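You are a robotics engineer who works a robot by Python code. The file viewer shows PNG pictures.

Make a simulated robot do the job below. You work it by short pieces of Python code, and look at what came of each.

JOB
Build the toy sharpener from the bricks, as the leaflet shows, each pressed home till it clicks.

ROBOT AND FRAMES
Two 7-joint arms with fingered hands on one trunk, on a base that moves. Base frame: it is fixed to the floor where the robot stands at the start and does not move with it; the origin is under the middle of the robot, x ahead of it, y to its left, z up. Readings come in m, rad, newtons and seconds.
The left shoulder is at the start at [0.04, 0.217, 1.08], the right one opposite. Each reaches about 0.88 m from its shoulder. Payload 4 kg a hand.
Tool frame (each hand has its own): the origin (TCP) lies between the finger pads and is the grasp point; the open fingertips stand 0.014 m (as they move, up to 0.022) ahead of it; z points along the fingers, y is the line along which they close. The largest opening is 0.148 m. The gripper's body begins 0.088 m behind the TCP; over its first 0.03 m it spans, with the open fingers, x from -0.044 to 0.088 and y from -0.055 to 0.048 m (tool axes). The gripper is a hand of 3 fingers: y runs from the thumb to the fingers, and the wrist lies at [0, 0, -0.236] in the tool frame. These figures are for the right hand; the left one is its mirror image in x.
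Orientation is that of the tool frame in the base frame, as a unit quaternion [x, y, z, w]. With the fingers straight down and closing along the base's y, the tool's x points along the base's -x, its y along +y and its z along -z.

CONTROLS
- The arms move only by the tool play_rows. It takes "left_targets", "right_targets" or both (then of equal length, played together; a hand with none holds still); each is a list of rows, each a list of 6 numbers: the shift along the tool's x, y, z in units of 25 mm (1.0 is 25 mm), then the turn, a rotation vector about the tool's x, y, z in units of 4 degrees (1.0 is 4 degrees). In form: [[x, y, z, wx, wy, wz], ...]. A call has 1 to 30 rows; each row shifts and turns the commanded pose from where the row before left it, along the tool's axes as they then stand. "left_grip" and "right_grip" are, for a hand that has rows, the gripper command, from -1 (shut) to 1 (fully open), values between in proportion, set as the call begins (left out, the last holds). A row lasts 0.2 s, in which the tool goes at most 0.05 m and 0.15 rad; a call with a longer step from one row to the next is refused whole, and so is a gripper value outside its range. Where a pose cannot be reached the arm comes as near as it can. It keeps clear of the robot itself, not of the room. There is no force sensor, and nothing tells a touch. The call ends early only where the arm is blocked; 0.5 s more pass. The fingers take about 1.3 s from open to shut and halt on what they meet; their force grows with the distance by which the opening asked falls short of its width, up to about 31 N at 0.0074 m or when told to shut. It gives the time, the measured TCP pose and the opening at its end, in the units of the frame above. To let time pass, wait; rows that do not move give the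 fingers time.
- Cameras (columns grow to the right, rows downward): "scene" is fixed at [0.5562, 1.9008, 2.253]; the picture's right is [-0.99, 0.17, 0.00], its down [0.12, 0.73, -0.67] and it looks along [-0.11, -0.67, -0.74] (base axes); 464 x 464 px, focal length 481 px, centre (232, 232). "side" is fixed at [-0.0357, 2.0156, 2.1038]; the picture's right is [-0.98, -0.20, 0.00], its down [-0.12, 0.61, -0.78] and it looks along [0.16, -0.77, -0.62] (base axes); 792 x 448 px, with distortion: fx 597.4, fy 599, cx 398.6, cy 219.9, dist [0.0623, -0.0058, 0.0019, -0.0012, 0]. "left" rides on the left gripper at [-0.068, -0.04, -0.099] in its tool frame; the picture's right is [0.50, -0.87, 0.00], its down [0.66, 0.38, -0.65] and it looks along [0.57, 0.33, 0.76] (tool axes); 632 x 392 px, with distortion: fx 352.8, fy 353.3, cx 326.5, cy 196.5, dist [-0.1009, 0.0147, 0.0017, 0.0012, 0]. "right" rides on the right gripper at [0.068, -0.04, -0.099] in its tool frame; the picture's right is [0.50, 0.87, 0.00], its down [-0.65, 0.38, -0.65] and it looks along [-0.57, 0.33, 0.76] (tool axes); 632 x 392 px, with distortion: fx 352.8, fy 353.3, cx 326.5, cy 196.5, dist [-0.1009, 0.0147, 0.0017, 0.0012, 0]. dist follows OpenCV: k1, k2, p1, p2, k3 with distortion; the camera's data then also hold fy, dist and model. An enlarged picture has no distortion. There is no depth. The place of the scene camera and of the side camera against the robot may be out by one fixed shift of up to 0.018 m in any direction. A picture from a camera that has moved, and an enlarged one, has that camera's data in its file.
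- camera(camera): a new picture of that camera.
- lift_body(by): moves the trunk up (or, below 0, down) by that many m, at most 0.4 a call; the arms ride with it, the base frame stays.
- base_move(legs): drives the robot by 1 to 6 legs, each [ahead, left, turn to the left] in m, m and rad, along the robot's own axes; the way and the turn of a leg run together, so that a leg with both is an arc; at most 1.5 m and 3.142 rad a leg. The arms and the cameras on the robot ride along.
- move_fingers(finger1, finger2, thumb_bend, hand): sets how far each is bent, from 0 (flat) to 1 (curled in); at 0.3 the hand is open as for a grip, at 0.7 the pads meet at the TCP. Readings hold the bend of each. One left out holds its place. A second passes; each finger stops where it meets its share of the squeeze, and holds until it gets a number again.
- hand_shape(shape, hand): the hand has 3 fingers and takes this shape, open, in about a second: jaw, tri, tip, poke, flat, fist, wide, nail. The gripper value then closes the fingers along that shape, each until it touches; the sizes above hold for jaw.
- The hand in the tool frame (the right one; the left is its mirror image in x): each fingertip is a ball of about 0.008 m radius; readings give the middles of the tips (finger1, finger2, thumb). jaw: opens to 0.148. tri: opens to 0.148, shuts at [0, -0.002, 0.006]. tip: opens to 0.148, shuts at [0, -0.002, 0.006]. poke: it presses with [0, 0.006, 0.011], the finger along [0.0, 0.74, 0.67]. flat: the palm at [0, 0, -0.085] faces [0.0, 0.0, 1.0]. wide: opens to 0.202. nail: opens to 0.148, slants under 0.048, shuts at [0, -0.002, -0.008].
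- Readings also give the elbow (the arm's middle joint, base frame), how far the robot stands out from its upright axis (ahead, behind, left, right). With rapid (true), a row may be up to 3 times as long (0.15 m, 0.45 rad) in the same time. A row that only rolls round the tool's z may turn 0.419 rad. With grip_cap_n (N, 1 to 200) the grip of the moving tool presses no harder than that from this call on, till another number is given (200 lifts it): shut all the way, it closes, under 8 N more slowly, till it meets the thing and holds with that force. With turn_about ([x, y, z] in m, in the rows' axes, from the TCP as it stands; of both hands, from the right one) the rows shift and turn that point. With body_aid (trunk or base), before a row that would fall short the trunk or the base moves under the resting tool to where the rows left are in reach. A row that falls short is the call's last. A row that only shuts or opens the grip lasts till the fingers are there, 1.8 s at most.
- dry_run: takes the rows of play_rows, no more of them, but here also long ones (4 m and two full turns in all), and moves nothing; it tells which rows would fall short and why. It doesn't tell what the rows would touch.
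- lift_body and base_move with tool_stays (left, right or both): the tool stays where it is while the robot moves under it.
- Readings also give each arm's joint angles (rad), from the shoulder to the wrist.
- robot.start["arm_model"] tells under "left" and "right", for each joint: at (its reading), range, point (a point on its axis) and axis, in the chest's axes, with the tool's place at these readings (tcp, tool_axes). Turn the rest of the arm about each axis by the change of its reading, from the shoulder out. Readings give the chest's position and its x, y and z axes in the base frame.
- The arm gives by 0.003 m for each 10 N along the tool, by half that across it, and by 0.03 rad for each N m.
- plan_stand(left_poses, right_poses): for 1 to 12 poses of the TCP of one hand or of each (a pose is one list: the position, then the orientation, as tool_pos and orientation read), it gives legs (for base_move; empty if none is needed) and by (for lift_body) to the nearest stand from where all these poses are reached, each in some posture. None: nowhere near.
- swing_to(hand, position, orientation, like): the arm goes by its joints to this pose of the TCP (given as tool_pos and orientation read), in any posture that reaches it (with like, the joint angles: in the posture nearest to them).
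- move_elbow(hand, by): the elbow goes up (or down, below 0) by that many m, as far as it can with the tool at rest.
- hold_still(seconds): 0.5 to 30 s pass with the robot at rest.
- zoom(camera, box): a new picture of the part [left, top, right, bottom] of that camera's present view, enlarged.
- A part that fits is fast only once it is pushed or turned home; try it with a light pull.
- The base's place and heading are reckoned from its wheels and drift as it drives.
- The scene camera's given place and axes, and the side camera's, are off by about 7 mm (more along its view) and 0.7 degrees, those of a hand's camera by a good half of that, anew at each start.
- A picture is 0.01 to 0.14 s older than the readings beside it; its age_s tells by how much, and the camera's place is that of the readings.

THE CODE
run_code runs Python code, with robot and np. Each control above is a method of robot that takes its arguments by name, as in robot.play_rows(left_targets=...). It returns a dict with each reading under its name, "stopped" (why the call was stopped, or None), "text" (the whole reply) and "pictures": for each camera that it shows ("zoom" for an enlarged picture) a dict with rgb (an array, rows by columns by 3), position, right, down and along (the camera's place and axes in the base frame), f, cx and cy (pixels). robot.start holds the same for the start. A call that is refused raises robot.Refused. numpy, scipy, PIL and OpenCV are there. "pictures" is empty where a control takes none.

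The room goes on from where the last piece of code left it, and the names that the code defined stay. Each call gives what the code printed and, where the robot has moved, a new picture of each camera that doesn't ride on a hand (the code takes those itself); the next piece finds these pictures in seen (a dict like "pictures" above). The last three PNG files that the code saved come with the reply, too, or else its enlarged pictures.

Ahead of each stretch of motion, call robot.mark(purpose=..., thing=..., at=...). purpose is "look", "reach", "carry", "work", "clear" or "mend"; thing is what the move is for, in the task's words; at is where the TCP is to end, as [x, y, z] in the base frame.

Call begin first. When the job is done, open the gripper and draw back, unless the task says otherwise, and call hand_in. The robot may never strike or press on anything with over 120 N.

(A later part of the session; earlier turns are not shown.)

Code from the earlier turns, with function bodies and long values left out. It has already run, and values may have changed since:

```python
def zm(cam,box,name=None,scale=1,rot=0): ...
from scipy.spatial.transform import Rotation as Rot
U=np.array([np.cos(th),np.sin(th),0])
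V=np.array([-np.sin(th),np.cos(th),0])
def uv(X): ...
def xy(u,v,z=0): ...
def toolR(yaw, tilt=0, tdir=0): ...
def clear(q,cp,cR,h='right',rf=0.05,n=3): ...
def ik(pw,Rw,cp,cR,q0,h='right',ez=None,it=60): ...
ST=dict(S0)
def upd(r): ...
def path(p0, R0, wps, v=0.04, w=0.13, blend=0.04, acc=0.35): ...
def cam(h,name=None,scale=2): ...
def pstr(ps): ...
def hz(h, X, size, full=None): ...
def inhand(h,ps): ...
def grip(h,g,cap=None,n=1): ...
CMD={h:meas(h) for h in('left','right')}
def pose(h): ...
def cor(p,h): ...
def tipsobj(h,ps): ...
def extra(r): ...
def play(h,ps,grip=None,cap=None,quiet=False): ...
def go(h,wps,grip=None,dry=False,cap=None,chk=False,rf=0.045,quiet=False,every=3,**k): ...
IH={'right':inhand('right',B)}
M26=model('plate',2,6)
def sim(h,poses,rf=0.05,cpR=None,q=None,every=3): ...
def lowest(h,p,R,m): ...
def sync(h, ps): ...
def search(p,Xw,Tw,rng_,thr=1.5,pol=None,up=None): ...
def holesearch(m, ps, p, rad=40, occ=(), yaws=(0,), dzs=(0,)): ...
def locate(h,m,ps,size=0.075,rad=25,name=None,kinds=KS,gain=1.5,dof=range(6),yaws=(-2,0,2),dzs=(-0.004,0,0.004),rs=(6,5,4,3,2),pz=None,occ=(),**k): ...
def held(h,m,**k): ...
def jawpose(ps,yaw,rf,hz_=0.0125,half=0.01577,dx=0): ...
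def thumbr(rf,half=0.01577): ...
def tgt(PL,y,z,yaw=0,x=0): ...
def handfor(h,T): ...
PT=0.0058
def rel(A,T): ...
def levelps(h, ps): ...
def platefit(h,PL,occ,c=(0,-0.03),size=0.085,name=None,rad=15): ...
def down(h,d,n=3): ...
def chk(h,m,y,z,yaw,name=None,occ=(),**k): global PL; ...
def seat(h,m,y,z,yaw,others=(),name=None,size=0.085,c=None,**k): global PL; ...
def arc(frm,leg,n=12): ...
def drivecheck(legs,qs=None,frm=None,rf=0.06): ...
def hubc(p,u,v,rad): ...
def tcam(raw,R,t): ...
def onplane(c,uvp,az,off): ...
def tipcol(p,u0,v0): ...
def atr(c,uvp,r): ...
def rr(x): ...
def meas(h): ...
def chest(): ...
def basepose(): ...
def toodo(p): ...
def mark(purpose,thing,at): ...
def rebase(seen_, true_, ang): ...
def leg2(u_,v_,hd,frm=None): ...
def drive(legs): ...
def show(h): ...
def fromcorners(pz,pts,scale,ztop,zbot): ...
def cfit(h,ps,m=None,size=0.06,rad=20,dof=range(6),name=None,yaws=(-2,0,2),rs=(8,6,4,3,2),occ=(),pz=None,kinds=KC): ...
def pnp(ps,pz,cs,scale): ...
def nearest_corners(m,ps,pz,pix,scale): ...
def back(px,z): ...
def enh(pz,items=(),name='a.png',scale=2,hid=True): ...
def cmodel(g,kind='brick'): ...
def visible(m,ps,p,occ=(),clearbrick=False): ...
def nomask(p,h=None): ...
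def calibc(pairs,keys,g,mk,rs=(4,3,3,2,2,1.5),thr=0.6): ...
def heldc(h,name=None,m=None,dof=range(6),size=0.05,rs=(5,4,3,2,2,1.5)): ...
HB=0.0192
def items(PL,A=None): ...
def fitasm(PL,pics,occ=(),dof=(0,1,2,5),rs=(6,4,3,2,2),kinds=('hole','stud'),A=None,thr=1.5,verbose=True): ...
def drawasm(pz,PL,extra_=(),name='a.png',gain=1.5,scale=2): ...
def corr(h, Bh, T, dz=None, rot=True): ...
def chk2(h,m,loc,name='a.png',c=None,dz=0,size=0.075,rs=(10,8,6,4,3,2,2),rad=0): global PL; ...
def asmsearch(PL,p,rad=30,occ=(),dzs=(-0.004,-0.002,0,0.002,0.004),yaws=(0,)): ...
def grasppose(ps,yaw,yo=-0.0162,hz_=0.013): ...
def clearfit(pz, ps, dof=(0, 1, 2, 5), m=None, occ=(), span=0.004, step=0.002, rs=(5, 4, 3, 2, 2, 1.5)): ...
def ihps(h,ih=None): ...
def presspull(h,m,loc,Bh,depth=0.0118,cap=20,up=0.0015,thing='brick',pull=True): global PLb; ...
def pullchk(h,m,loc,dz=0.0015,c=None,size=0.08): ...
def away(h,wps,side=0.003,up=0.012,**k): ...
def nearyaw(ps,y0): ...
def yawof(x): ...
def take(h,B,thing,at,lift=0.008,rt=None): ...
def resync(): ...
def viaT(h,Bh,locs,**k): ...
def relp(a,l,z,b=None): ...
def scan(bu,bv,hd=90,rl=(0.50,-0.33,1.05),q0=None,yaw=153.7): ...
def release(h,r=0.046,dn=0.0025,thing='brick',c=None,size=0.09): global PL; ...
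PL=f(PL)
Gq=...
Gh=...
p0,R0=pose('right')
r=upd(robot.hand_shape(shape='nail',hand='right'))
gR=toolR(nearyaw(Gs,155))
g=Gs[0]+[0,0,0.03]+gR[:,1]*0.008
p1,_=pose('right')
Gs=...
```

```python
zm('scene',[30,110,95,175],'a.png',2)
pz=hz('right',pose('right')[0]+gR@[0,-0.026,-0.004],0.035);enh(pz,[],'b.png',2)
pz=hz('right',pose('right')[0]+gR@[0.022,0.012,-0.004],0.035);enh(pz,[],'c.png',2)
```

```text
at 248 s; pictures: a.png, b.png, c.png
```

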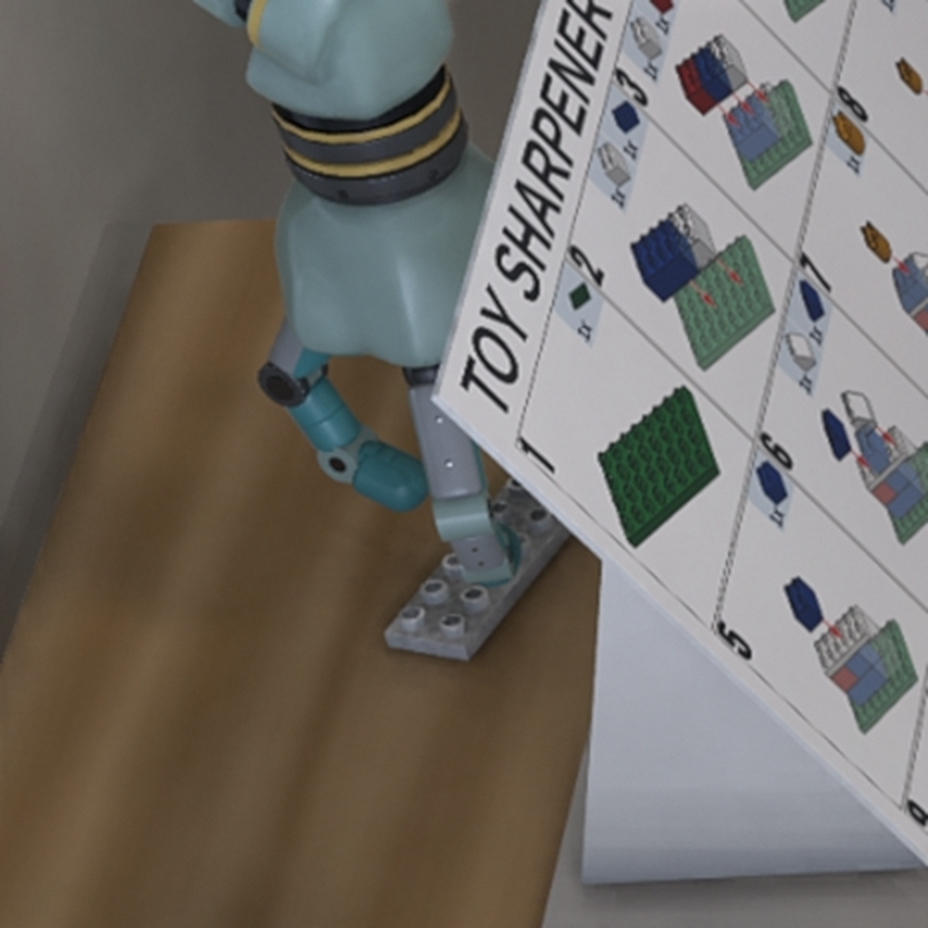

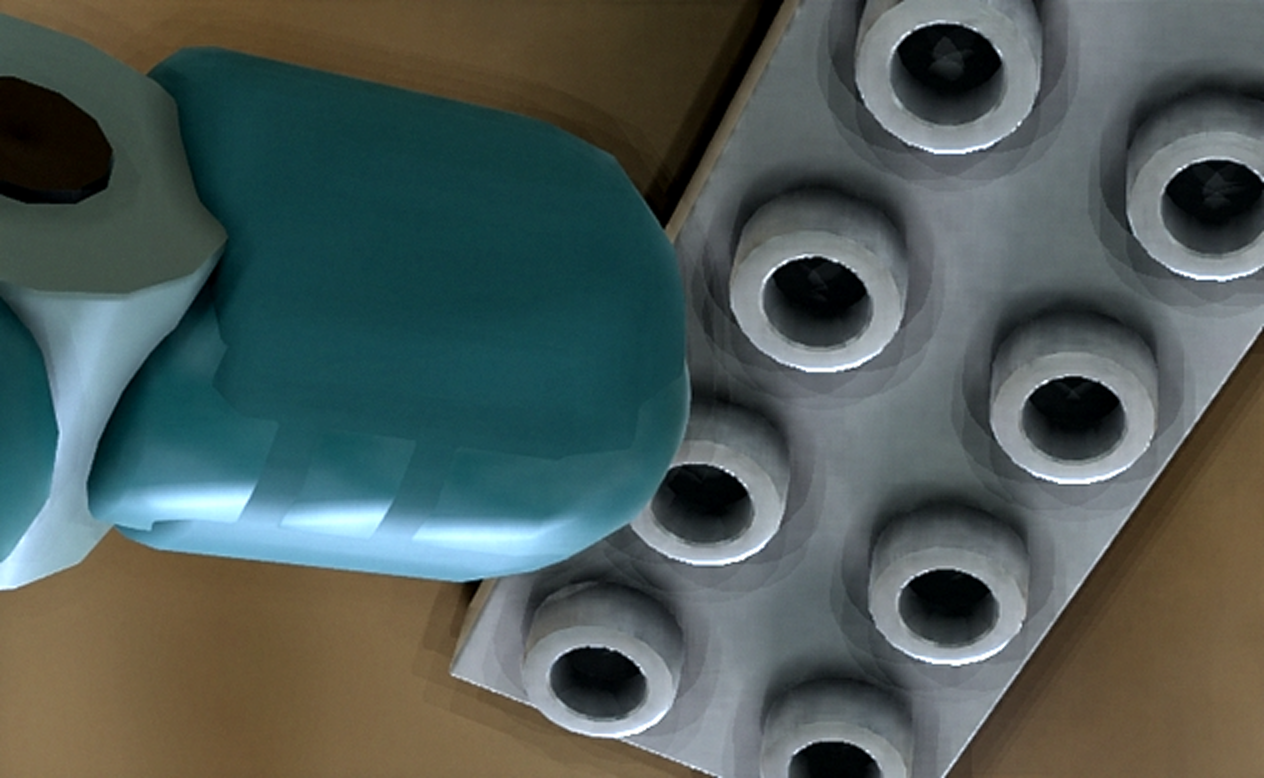

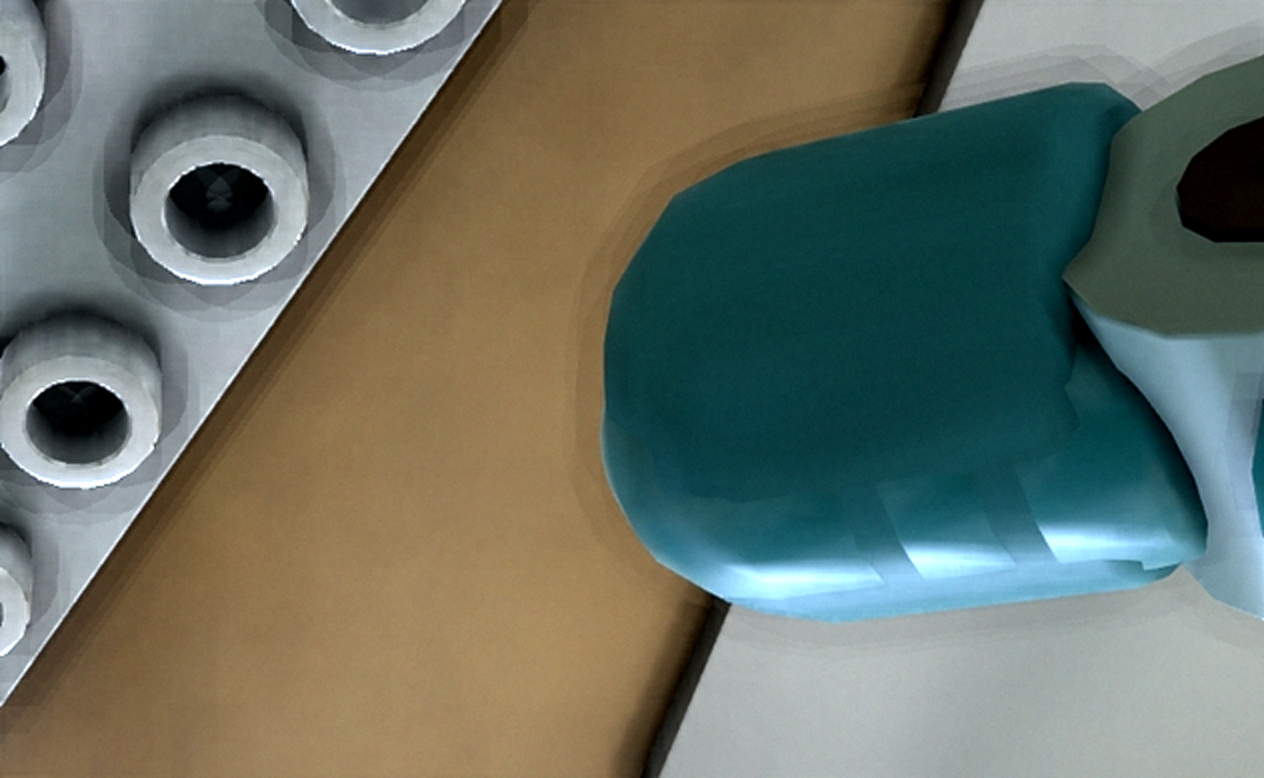

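```python
gR=toolR(nearyaw(Gs,155));g=Gs[0]+[0,0,0.0020]+gR[:,1]*0.0080
p0,R0=pose('right');sim('right',[(g,gR)],0.04)
mark('reach','grey 2x6 plate',g)
play('right',[(g+[0,0,z],gR) for z in (0.024,0.016,0.009,0.004,0.0)],quiet=True)
Gq=locate('right',M26,levelps('right',Gs),size=0.09,rad=20,yaws=(0,),dzs=(-0.004,-0.002,0,0.002),kinds=['hole','stud'],name='a.png')
print(pstr(inhand('right',Gq)),tipsobj('right',Gq).tolist(),ST['right_fingertips'],((meas('right')[0]-CMD['right'][0])*1000).round(1))
```

```text
0 [ 1.056 -0.1    0.716] [ 1.31  0.73 -1.47  0.89 -2.18  1.66  1.44] 0.0 [ 1.03 -0.37  1.01] [(-0.009, 'table', 'Ftip'), (0.017, 'leaf', 'fore'), (0.021, 'rib', 'Fknuck')]
worst (0.017, 'leaf', 'fore', 0)
fit n=429 med=0.15 in=0.99 p=[1046.61 -217.39  713.87] yaw=64.14 tilt=(-0.13,-0.53)
p=[ 0.2  -8.04  2.17] yaw=180.25 tilt=(0.54,-0.11) [[-23.6, -27.3, 10.4], [-24.2, 28.4, 10.2], [23.9, 0.7, 10.2]] [[0.0275, 0.0157, -0.008], [-0.0282, 0.016, -0.0083], [-0.0003, -0.032, -0.008]] [-2.  -0.5  2.4]
at 250 s; pictures: scene, side, a.png
```

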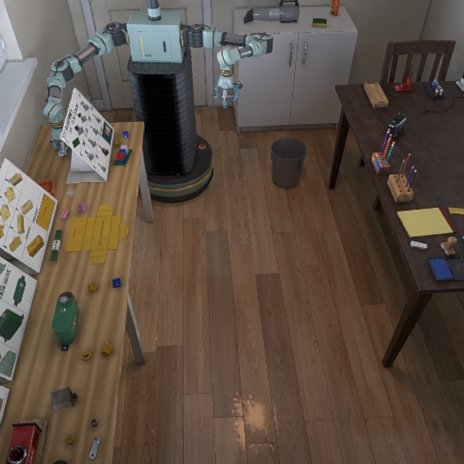

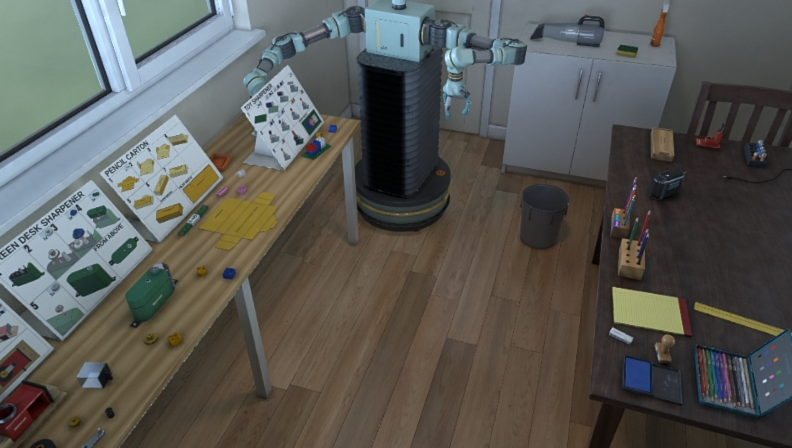

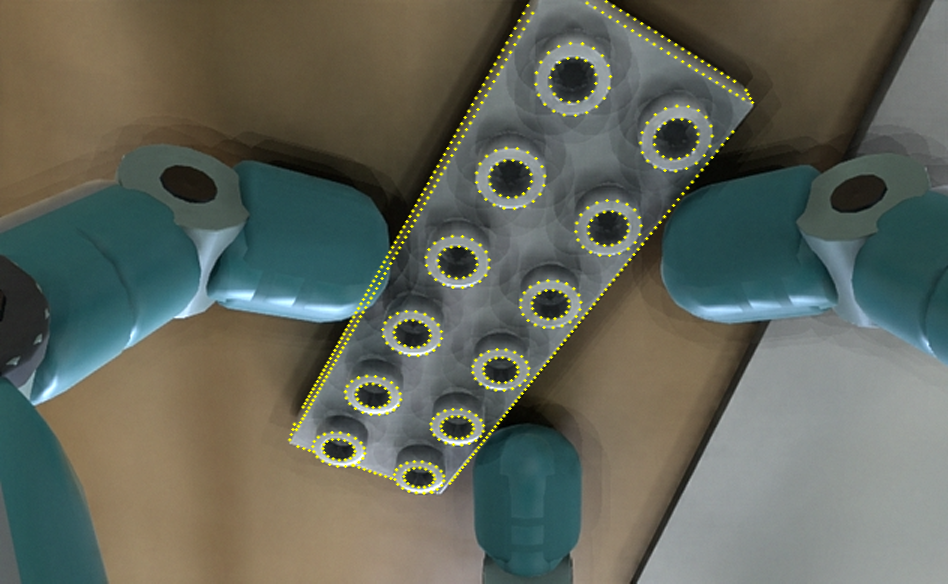

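```python
down('right',0.0015,1)
Gq=locate('right',M26,levelps('right',Gq),size=0.09,rad=10,yaws=(0,),dzs=(-0.002,0,0.002),kinds=['hole','stud'])
print(pstr(inhand('right',Gq)),tipsobj('right',Gq).tolist(),ST['right_fingertips'],((meas('right')[0]-CMD['right'][0])*1000).round(1))
```

```text
fit n=428 med=0.14 in=1.00 p=[1046.65 -217.66  713.83] yaw=64.11 tilt=(-0.11,-0.56)
p=[ 0.42 -8.2   0.71] yaw=180.27 tilt=(0.55,-0.14) [[-23.8, -27.1, 8.9], [-24.4, 28.6, 8.7], [23.8, 0.9, 8.8]] [[0.0275, 0.0157, -0.008], [-0.0282, 0.016, -0.0083], [-0.0003, -0.032, -0.008]] [-0.9  0.9  1.6]
at 250 s; pictures: scene, side, 633_zoom.png
```

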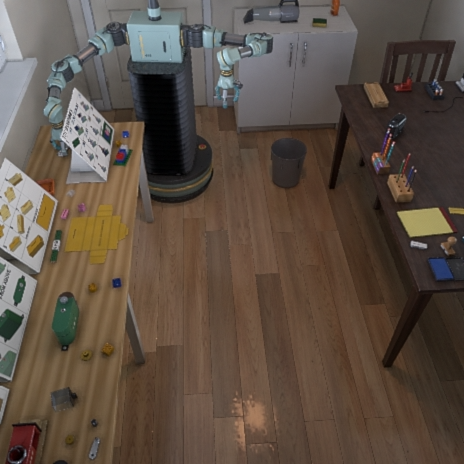

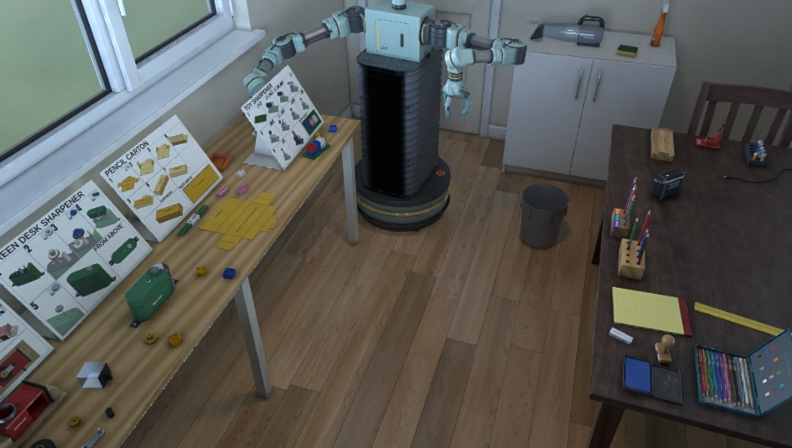

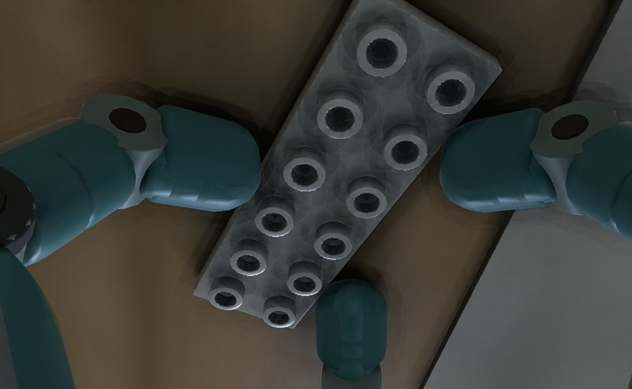

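```python
down('right',0.0016,1)
Gq=locate('right',M26,levelps('right',Gq),size=0.09,rad=10,yaws=(0,),dzs=(-0.002,0,0.002),kinds=['hole','stud'])
print(pstr(inhand('right',Gq)),tipsobj('right',Gq).tolist(),ST['right_fingertips'],((meas('right')[0]-CMD['right'][0])*1000).round(1))
if Gq[0][2]<0.7133:
    p0,R0=pose('right')
    grip('right',-1,cap=5)
    Gq=locate('right',M26,levelps('right',Gq),size=0.09,rad=20,yaws=(-2,0,2),dzs=(-0.004,-0.002,0,0.002),kinds=['hole','stud'],name='a.png')
    print(pstr(inhand('right',Gq)),tipsobj('right',Gq).tolist(),((meas('right')[0]-CMD['right'][0])*1000).round(1))
```

```text
fit n=426 med=0.14 in=1.00 p=[1046.56 -217.88  713.55] yaw=64.11 tilt=(-0.12,-0.58)
p=[ 0.65 -8.2  -0.61] yaw=180.27 tilt=(0.58,-0.14) [[-23.8, -26.9, 7.6], [-24.4, 28.8, 7.3], [23.8, 1.1, 7.4]] [[0.0275, 0.0157, -0.008], [-0.0282, 0.016, -0.0083], [-0.0003, -0.032, -0.008]] [-0.8  0.2  0.9]
at 251 s; pictures: scene, side, 637_zoom.png
```

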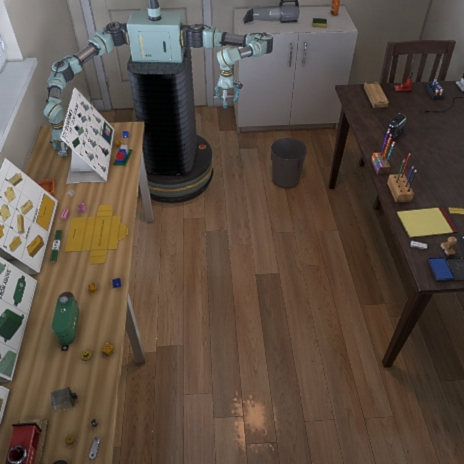

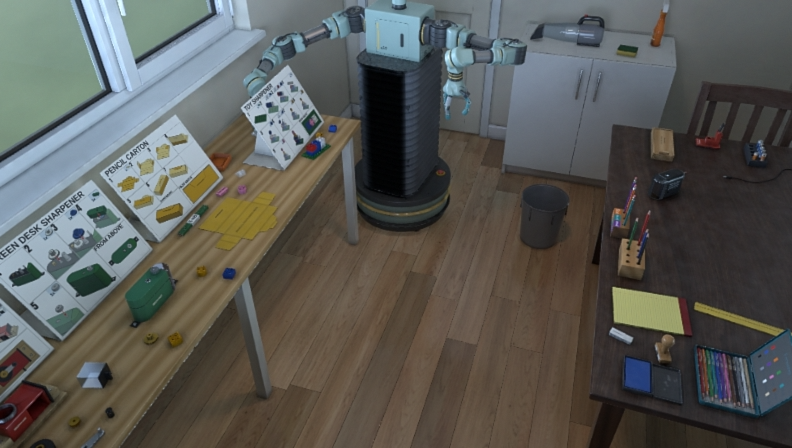

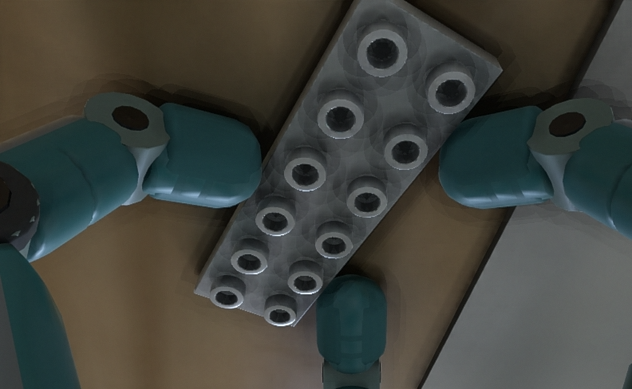

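```python
p0,R0=pose('right')
play('right',[(p0-[0,0,0.0007],R0)]*6,grip=-1,cap=5,quiet=True);print(ST['right_fingertips'],ST['right_width'],ST['right_bend'])
Gq=locate('right',M26,levelps('right',Gq),size=0.09,rad=20,yaws=(-2,0,2),dzs=(-0.004,-0.002,0,0.002),kinds=['hole','stud'],name='a.png')
print(pstr(inhand('right',Gq)),tipsobj('right',Gq).tolist(),((meas('right')[0]-CMD['right'][0])*1000).round(1))
```

```text
[[0.0115, 0.0095, -0.0073], [-0.0153, 0.0097, -0.0081], [-0.0006, -0.0342, -0.0069]] 0.0323 [0.72, 0.7, 0.47]
fit n=421 med=0.15 in=1.00 p=[1051.33 -218.26  711.88] yaw=63.79 tilt=(-0.15,-0.55)
p=[ -1.06 -12.67   0.36] yaw=180.60 tilt=(0.56,-0.10) [[-22.1, -12.7, 7.7], [-22.5, 14.1, 8.3], [21.5, -0.2, 7.3]] [-3.4 -1.6  3.5]
at 253 s; pictures: scene, side, a.png
```

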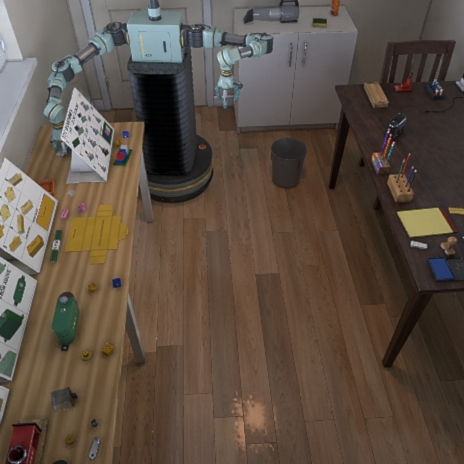

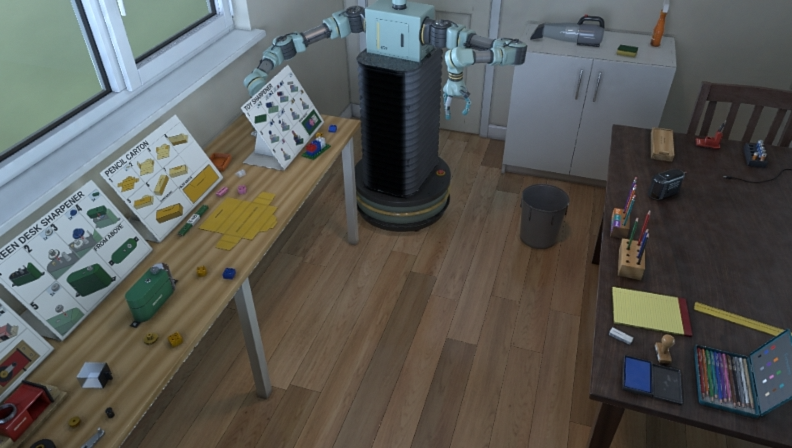

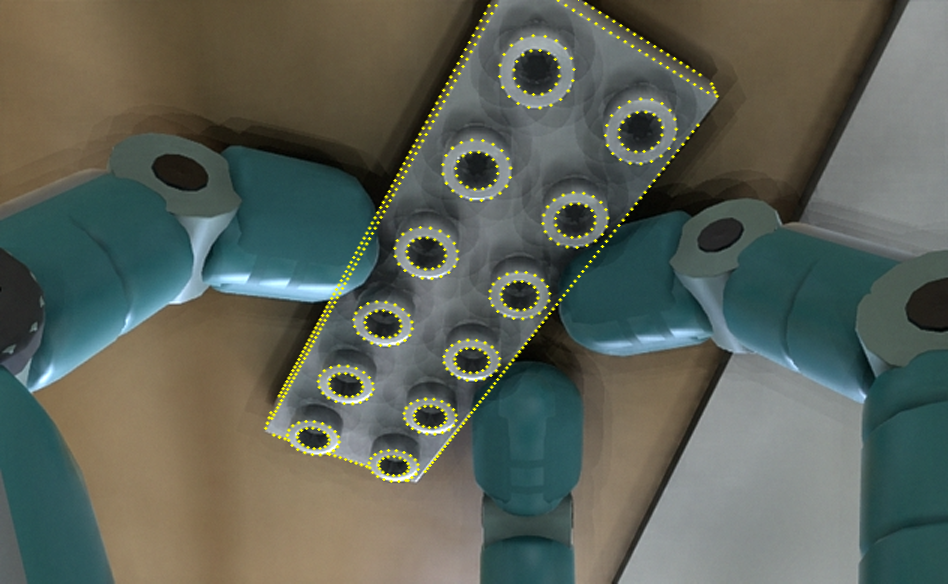

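```python
IH['right']=inhand('right',Gq)
mark('carry','grey 2x6 plate',xy(0.96,-0.18,1.05))
p0,R0=pose('right')
play('right',[(p0+[0,0,z],R0) for z in (0.004,0.010)],quiet=True)
Gh=held('right',M26,size=0.09,rad=25,yaws=(-2,0,2),dzs=(-0.004,-0.002,0,0.002,0.004,0.006,0.008),kinds=['hole','stud'],name='a.png');print(ST['right_fingertips'],ST['right_width'])
```

```text
fit n=415 med=0.16 in=0.99 p=[1053.27 -216.99  719.11] yaw=61.88 tilt=(7.65,-6.12)
  in hand p=[ -3.05 -13.88   3.13] yaw=182.50 tilt=(2.21,-9.54) tips [[-22.7, -9.4, 8.6], [-22.6, 8.7, 9.8], [20.2, -1.8, 12.3]]
[[0.0058, 0.0075, -0.0089], [-0.0122, 0.0064, -0.0106], [0.0, -0.0357, -0.0055]] 0.0306
at 254 s; pictures: scene, side, a.png
```

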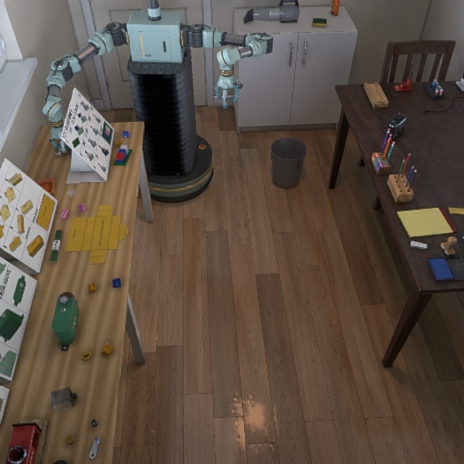

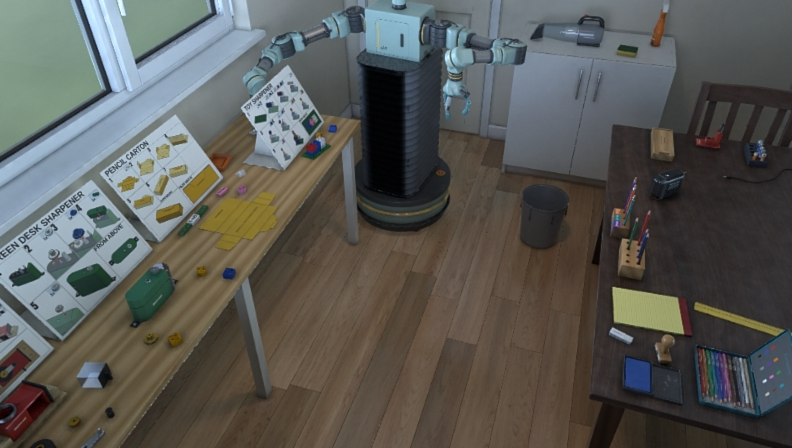

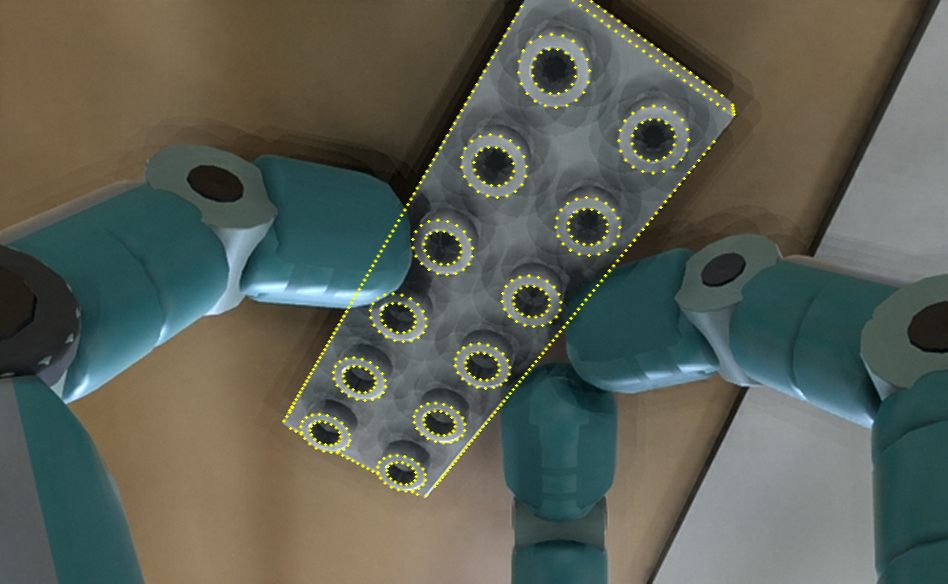

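```python
upd(robot.hold_still(seconds=1.0))
Gh=held('right',M26,size=0.09,rad=25,yaws=(-2,0,2),dzs=(-0.004,-0.002,0,0.002,0.004),kinds=['hole','stud'],name='a.png');print(ST['right_fingertips'],ST['right_width'])
cs=np.array([Gh[0]+Gh[1]@[x,y,0] for x in(-0.0158,0.0158) for y in(-0.0478,0.0478)]);print(cs[:,2])
zm('scene',[40,125,80,165],'b.png',2);
```

```text
fit n=414 med=0.17 in=1.00 p=[1053.23 -216.87  719.04] yaw=61.73 tilt=(7.79,-6.44)
  in hand p=[ -3.14 -13.78   3.2 ] yaw=182.66 tilt=(2.44,-9.81) tips [[-22.7, -9.5, 8.6], [-22.6, 8.6, 9.7], [20.2, -1.8, 12.4]]
[[0.0058, 0.0075, -0.0089], [-0.0122, 0.0064, -0.0106], [0.0, -0.0357, -0.0055]] 0.0306
[0.7201 0.7234 0.7146 0.718 ]
at 255 s; pictures: scene, side, a.png, b.png
```

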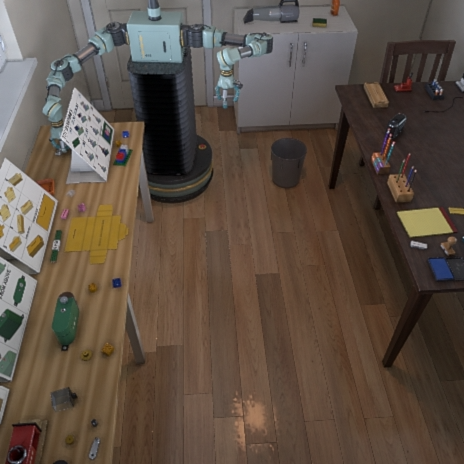

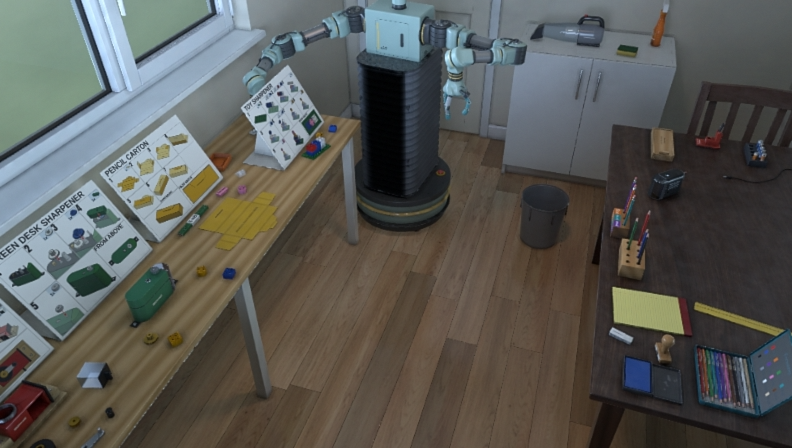

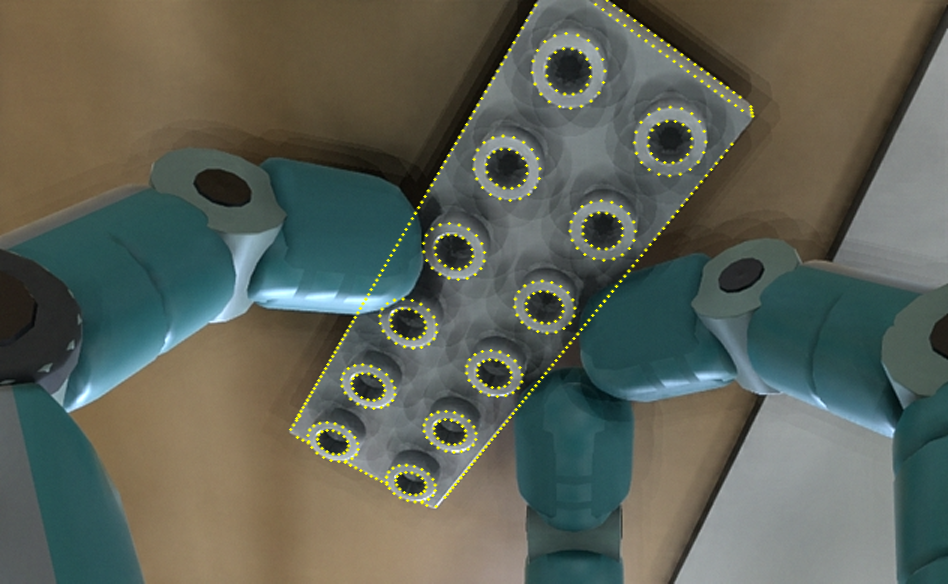

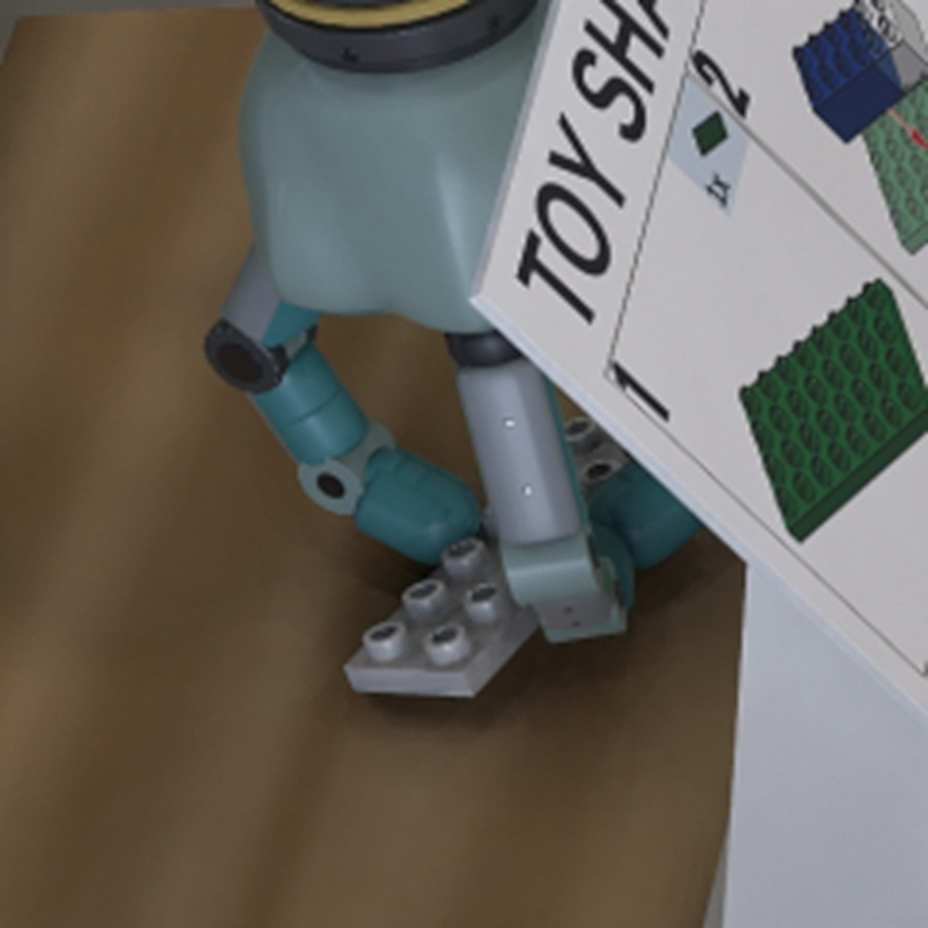

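```python
p0,R0=pose('right')
rv=Rot.from_matrix(Gh[1]).as_matrix()[:,2];ax=np.cross(rv,[0,0,1]);print(np.degrees(np.linalg.norm(ax)),Gh[1].T@ax)
Rc=Rot.from_rotvec(ax*0.58).as_matrix();R1=Rc@R0
tips=np.array(ST['right_fingertips']);print('tip heights rel',((tips@R1.T)[:,2]*1000).round(1))
for du,dv in ((0,0),(0.025,-0.015),(0.03,-0.03)):
    c=p0+R0@tips.mean(0)+U*du+V*dv;p1=c-R1@tips.mean(0);p1[2]=0.7142+0.008-(tips@R1.T)[:,2].mean()
    q,e,el=ik(p1,R1,*chest(),np.array(ST['right_joint angles']),'right');print(du,dv,uv(p1).round(3),clear(q,*chest(),'right',0.03,5))
```

```text
10.10483544200976 [-0.0351 -0.1728 -0.    ]
tip heights rel [8.3 9.6 9. ]
0 0 [ 1.057 -0.101  0.713] [(-0.009, 'table', 'Ftip'), (0.001, 'leaf', 'fore'), (0.027, 'rib', 'Fknuck'), (0.096, 'sill', 'cap'), (0.134, 'wall', 'Tknuck')]
0.025 -0.015 [ 1.082 -0.116  0.713] [(-0.009, 'table', 'Ftip'), (0.021, 'leaf', 'fore'), (0.033, 'rib', 'Fknuck'), (0.072, 'sill', 'cap'), (0.109, 'wall', 'Tknuck')]
0.03 -0.03 [ 1.087 -0.131  0.713] [(-0.009, 'table', 'Ftip'), (0.032, 'rib', 'Fknuck'), (0.033, 'leaf', 'fore'), (0.067, 'sill', 'cap'), (0.104, 'wall', 'Tknuck')]
at 255 s; pictures: none, as the robot has not moved
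```

```python
mark('mend','grey 2x6 plate',p1)
ps_=path(p0,R0,[(p0+[0,0,0.006],R0),(p1+[0,0,0.011],R1),(p1+[0,0,0.003],R1)],v=0.012,blend=0.004)+[(p1,R1),(p1-[0,0,0.003],R1),(p1-[0,0,0.004],R1)]
play('right',ps_,quiet=True)
tp,tR=pose('right');G0=(tp+tR@IH['right'][0],tR@IH['right'][1]);G0=levelps('right',(np.r_[G0[0][:2],0.7108],G0[1]))
Gq=locate('right',M26,G0,size=0.09,rad=25,yaws=(-2,0,2),dzs=(-0.004,-0.002,0,0.002,0.004),kinds=['hole','stud'],name='a.png')
print(pstr(inhand('right',Gq)),tipsobj('right',Gq).tolist(),ST['right_fingertips'],((meas('right')[0]-CMD['right'][0])*1000).round(1))
```

```text
fit n=415 med=0.17 in=1.00 p=[1080.4  -250.59  708.21] yaw=62.23 tilt=(0.10,-0.43)
p=[ -3.05 -13.57   2.32] yaw=182.25 tilt=(1.76,-5.95) [[-22.1, -9.0, 9.8], [-23.6, 8.3, 10.7], [20.0, -2.4, 10.7]] [[0.0054, 0.0077, -0.0095], [-0.0119, 0.0084, -0.011], [0.0004, -0.0345, -0.0062]] [-0.  -0.3  8.8]
at 257 s; pictures: scene, side, a.png
```

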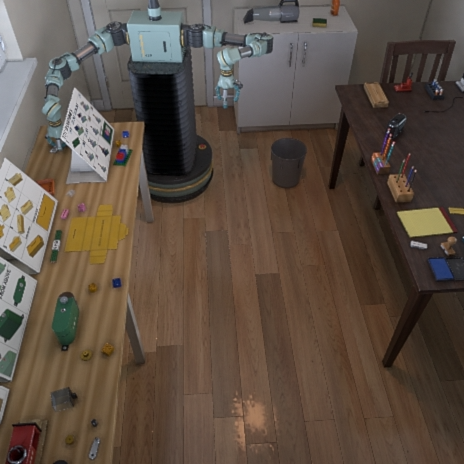

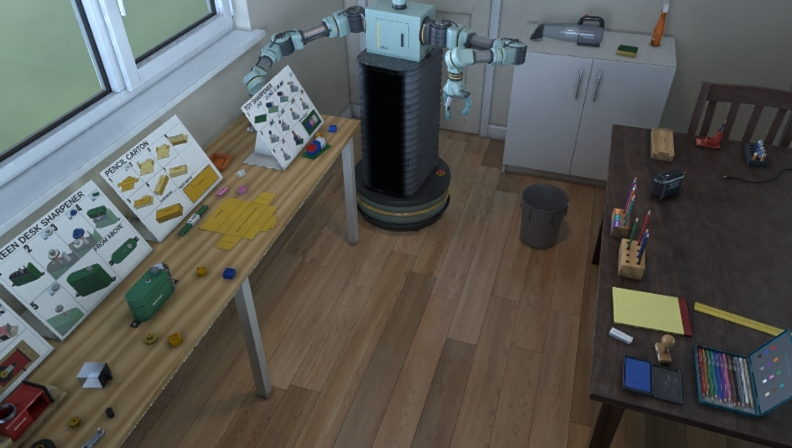

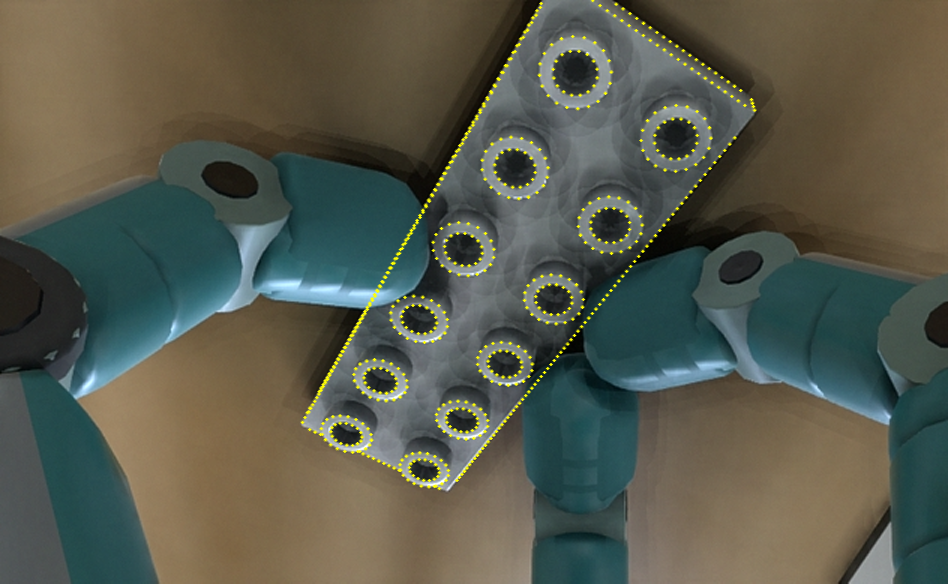

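```python
IH['right']=inhand('right',Gq)
mark('carry','grey 2x6 plate',xy(0.96,-0.18,1.05))
p0,R0=pose('right')
play('right',[(p0+[0,0,z],R0) for z in (0.004,0.008,0.014,0.021)],quiet=True)
KW=dict(size=0.09,rad=25,yaws=(-2,0,2),dzs=(-0.004,-0.002,0,0.002,0.004),kinds=['hole','stud'])
Gh=held('right',M26,**KW);t0=ST['clock']
upd(robot.hold_still(seconds=1.5))
Gh=held('right',M26,name='a.png',**KW);print(ST['right_fingertips'],ST['right_width'],ST['clock']-t0)
```

```text
fit n=409 med=0.17 in=0.99 p=[1080.48 -250.57  728.62] yaw=62.50 tilt=(2.61,-2.13)
  in hand p=[ -3.12 -13.57   2.91] yaw=182.01 tilt=(2.20,-8.93) tips [[-22.7, -8.8, 9.3], [-22.5, 8.8, 10.0], [19.0, -1.5, 11.7]]
fit n=413 med=0.16 in=0.99 p=[1080.49 -250.56  728.59] yaw=62.49 tilt=(2.59,-2.14)
  in hand p=[ -3.14 -13.58   2.94] yaw=182.03 tilt=(2.22,-8.91) tips [[-22.7, -8.9, 9.3], [-22.5, 8.8, 10.0], [19.0, -1.5, 11.7]]
[[0.0054, 0.0077, -0.0095], [-0.0122, 0.0068, -0.0108], [-0.0006, -0.0341, -0.0056]] 0.0307 1.5
at 260 s; pictures: scene, side, a.png
```

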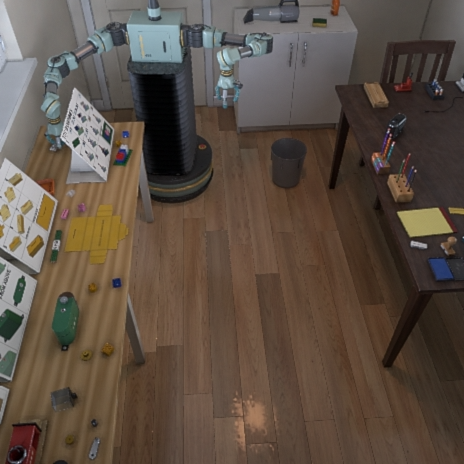

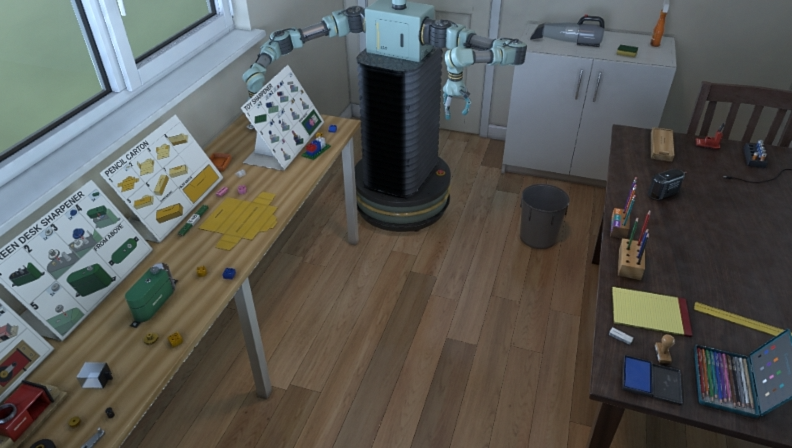

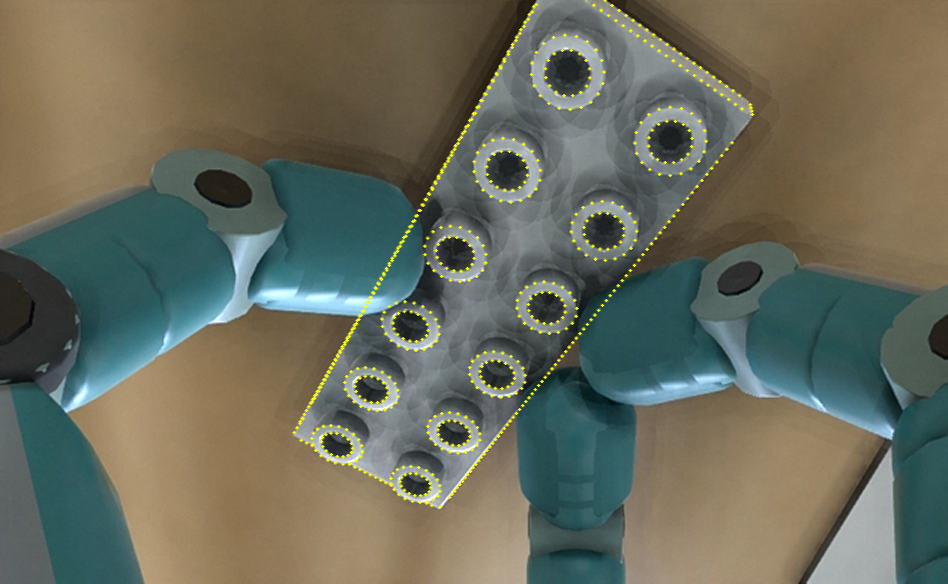

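```python
loc=(0,PT+2*HB,0)
hp,hR=handfor('right',tgt(PL,0,PT+2*HB+0.025));print(uv(hp),yawof(hR))
p0,R0=pose('right')
Rv=toolR(156)
wps=[(xy(1.088,-0.13,0.84),R0),(xy(1.085,-0.135,1.045),Rv),(xy(0.80,-0.10,1.045),Rv),(xy(0.745,-0.02,0.93),hR),(hp+[0,0,0.02],hR),(hp,hR),(hp-[0,0,0.025],hR)]
q2=sim('right',path(p0,R0,wps,blend=0.04),0.03,every=2)
```

```text
[ 0.7486 -0.0182  0.7868] 165.31661056868538
0 [ 1.087 -0.131  0.744] [ 1.38  0.82 -1.55  1.02 -2.25  1.76  1.45] 0.0 [ 1.06 -0.39  1.03] [(0.013, 'table', 'Ftip'), (0.038, 'rib', 'Fknuck'), (0.039, 'leaf', 'fore')]
2 [ 1.088 -0.13   0.808] [ 1.51  0.85 -1.59  1.08 -2.26  1.9   1.4 ] 0.0 [ 1.06 -0.4   1.06] [(0.052, 'rib', 'Fknuck'), (0.057, 'leaf', 'hand'), (0.064, 'sill', 'cap')]
4 [ 1.087 -0.131  0.885] [ 1.68  0.86 -1.64  1.08 -2.27  2.05  1.3 ] 0.0 [ 1.07 -0.4   1.11] [(0.056, 'leaf', 'hand'), (0.063, 'sill', 'Troot'), (0.069, 'rib', 'Fknuck')]
6 [ 1.086 -0.133  0.961] [ 1.85  0.84 -1.69  1.03 -2.27  2.2   1.16] 0.0 [ 1.06 -0.4   1.15] [(0.045, 'sill', 'Tknuck'), (0.058, 'leaf', 'Fknuck'), (0.091, 'rib', 'Fdist')]
8 [ 1.078 -0.134  1.031] [ 1.99  0.78 -1.77  0.92 -2.26  2.33  1.02] 0.0 [ 1.05 -0.4   1.19] [(0.065, 'sill', 'Tknuck'), (0.083, 'leaf', 'Fdist'), (0.109, 'wall', 'Tknuck')]
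10 [ 1.016 -0.127  1.045] [ 2.    0.75 -1.71  1.06 -2.26  2.37  1.19] 0.0 [ 1.04 -0.39  1.2 ] [(0.054, 'leaf', 'Ftip'), (0.1, 'rib', 'Ftip'), (0.126, 'sill', 'Tknuck')]
12 [ 0.94  -0.117  1.045] [ 1.96  0.67 -1.62  1.19 -2.25  2.38  1.4 ] 0.0 [ 1.02 -0.37  1.19] [(0.052, 'leaf', 'Ttip'), (0.101, 'rib', 'Ttip'), (0.165, 'wall', 'elbow')]
14 [ 0.864 -0.108  1.045] [ 1.93  0.56 -1.54  1.24 -2.24  2.38  1.57] 0.0 [ 0.99 -0.34  1.19] [(0.094, 'leaf', 'Ttip'), (0.121, 'rib', 'Ttip'), (0.196, 'sill', 'elbow')]
16 [ 0.798 -0.091  1.032] [ 1.88  0.42 -1.51  1.2  -2.26  2.36  1.67] 0.0 [ 0.94 -0.31  1.19] [(0.144, 'leaf', 'Ttip'), (0.162, 'rib', 'Ttip'), (0.229, 'sill', 'elbow')]
18 [ 0.767 -0.053  0.977] [ 1.8   0.24 -1.58  0.99 -2.29  2.29  1.57] 0.0 [ 0.88 -0.28  1.16] [(0.137, 'leaf', 'elbow'), (0.182, 'rib', 'Ttip'), (0.246, 'table', 'Ftip')]
20 [ 0.747 -0.022  0.914] [ 1.7   0.07 -1.63  0.72 -2.31  2.2   1.45] 0.0 [ 0.82 -0.26  1.13] [(0.131, 'leaf', 'Ttip'), (0.167, 'rib', 'Ttip'), (0.182, 'table', 'Ftip')]
22 [ 0.748 -0.019  0.839] [ 1.57  0.07 -1.6   0.72 -2.34  2.07  1.53] 0.0 [ 0.82 -0.26  1.08] [(0.094, 'leaf', 'Ttip'), (0.107, 'table', 'Ftip'), (0.136, 'rib', 'Ttip')]
24 [ 0.749 -0.018  0.775] [ 1.46  0.05 -1.58  0.66 -2.37  1.95  1.57] 0.0 [ 0.82 -0.26  1.04] [(0.043, 'table', 'Ftip'), (0.061, 'leaf', 'Ttip'), (0.113, 'rib', 'Ftip')]
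25 [ 0.749 -0.018  0.762] [ 1.43  0.04 -1.58  0.64 -2.37  1.92  1.58] 0.0 [ 0.81 -0.26  1.03] [(0.029, 'table', 'Ftip'), (0.055, 'leaf', 'Ttip'), (0.108, 'rib', 'Ftip')]
worst (0.038, 'rib', 'Fknuck', 0)
at 260 s; pictures: none, as the robot has not moved
```

```python
mark('carry','grey 2x6 plate',hp-[0,0,0.021])
go('right',wps[:-1],v=0.036,blend=0.04,acc=0.3)
Gh=held('right',M26,**KW);print(ST['right_fingertips'])
p=cor(cam('right'),'right');drawasm(p,PL,[(M26,Gh)],'a.png',1.4)
```

```text
right uv [ 0.749 -0.019  0.789] yaw 165.5 meas-cmd [-0.1 -0.7  2.3] [-0.25  0.23  0.11] w 0.0307 q [ 1.49  0.09 -1.6   0.74 -2.34  1.98  1.6 ] elb [ 0.83 -0.26  1.05] t 266.5
fit n=405 med=0.17 in=0.98 p=[756.56 -99.19 786.  ] yaw=73.49 tilt=(0.18,0.11)
  in hand p=[ -3.47 -13.62   2.84] yaw=181.78 tilt=(2.23,-9.12) tips [[-22.1, -9.5, 8.8], [-22.6, 8.6, 9.9], [18.9, -1.9, 11.7]]
[[0.0058, 0.0071, -0.0091], [-0.0122, 0.0068, -0.0108], [-0.0006, -0.0341, -0.0056]]
at 267 s; pictures: scene, side, a.png
```

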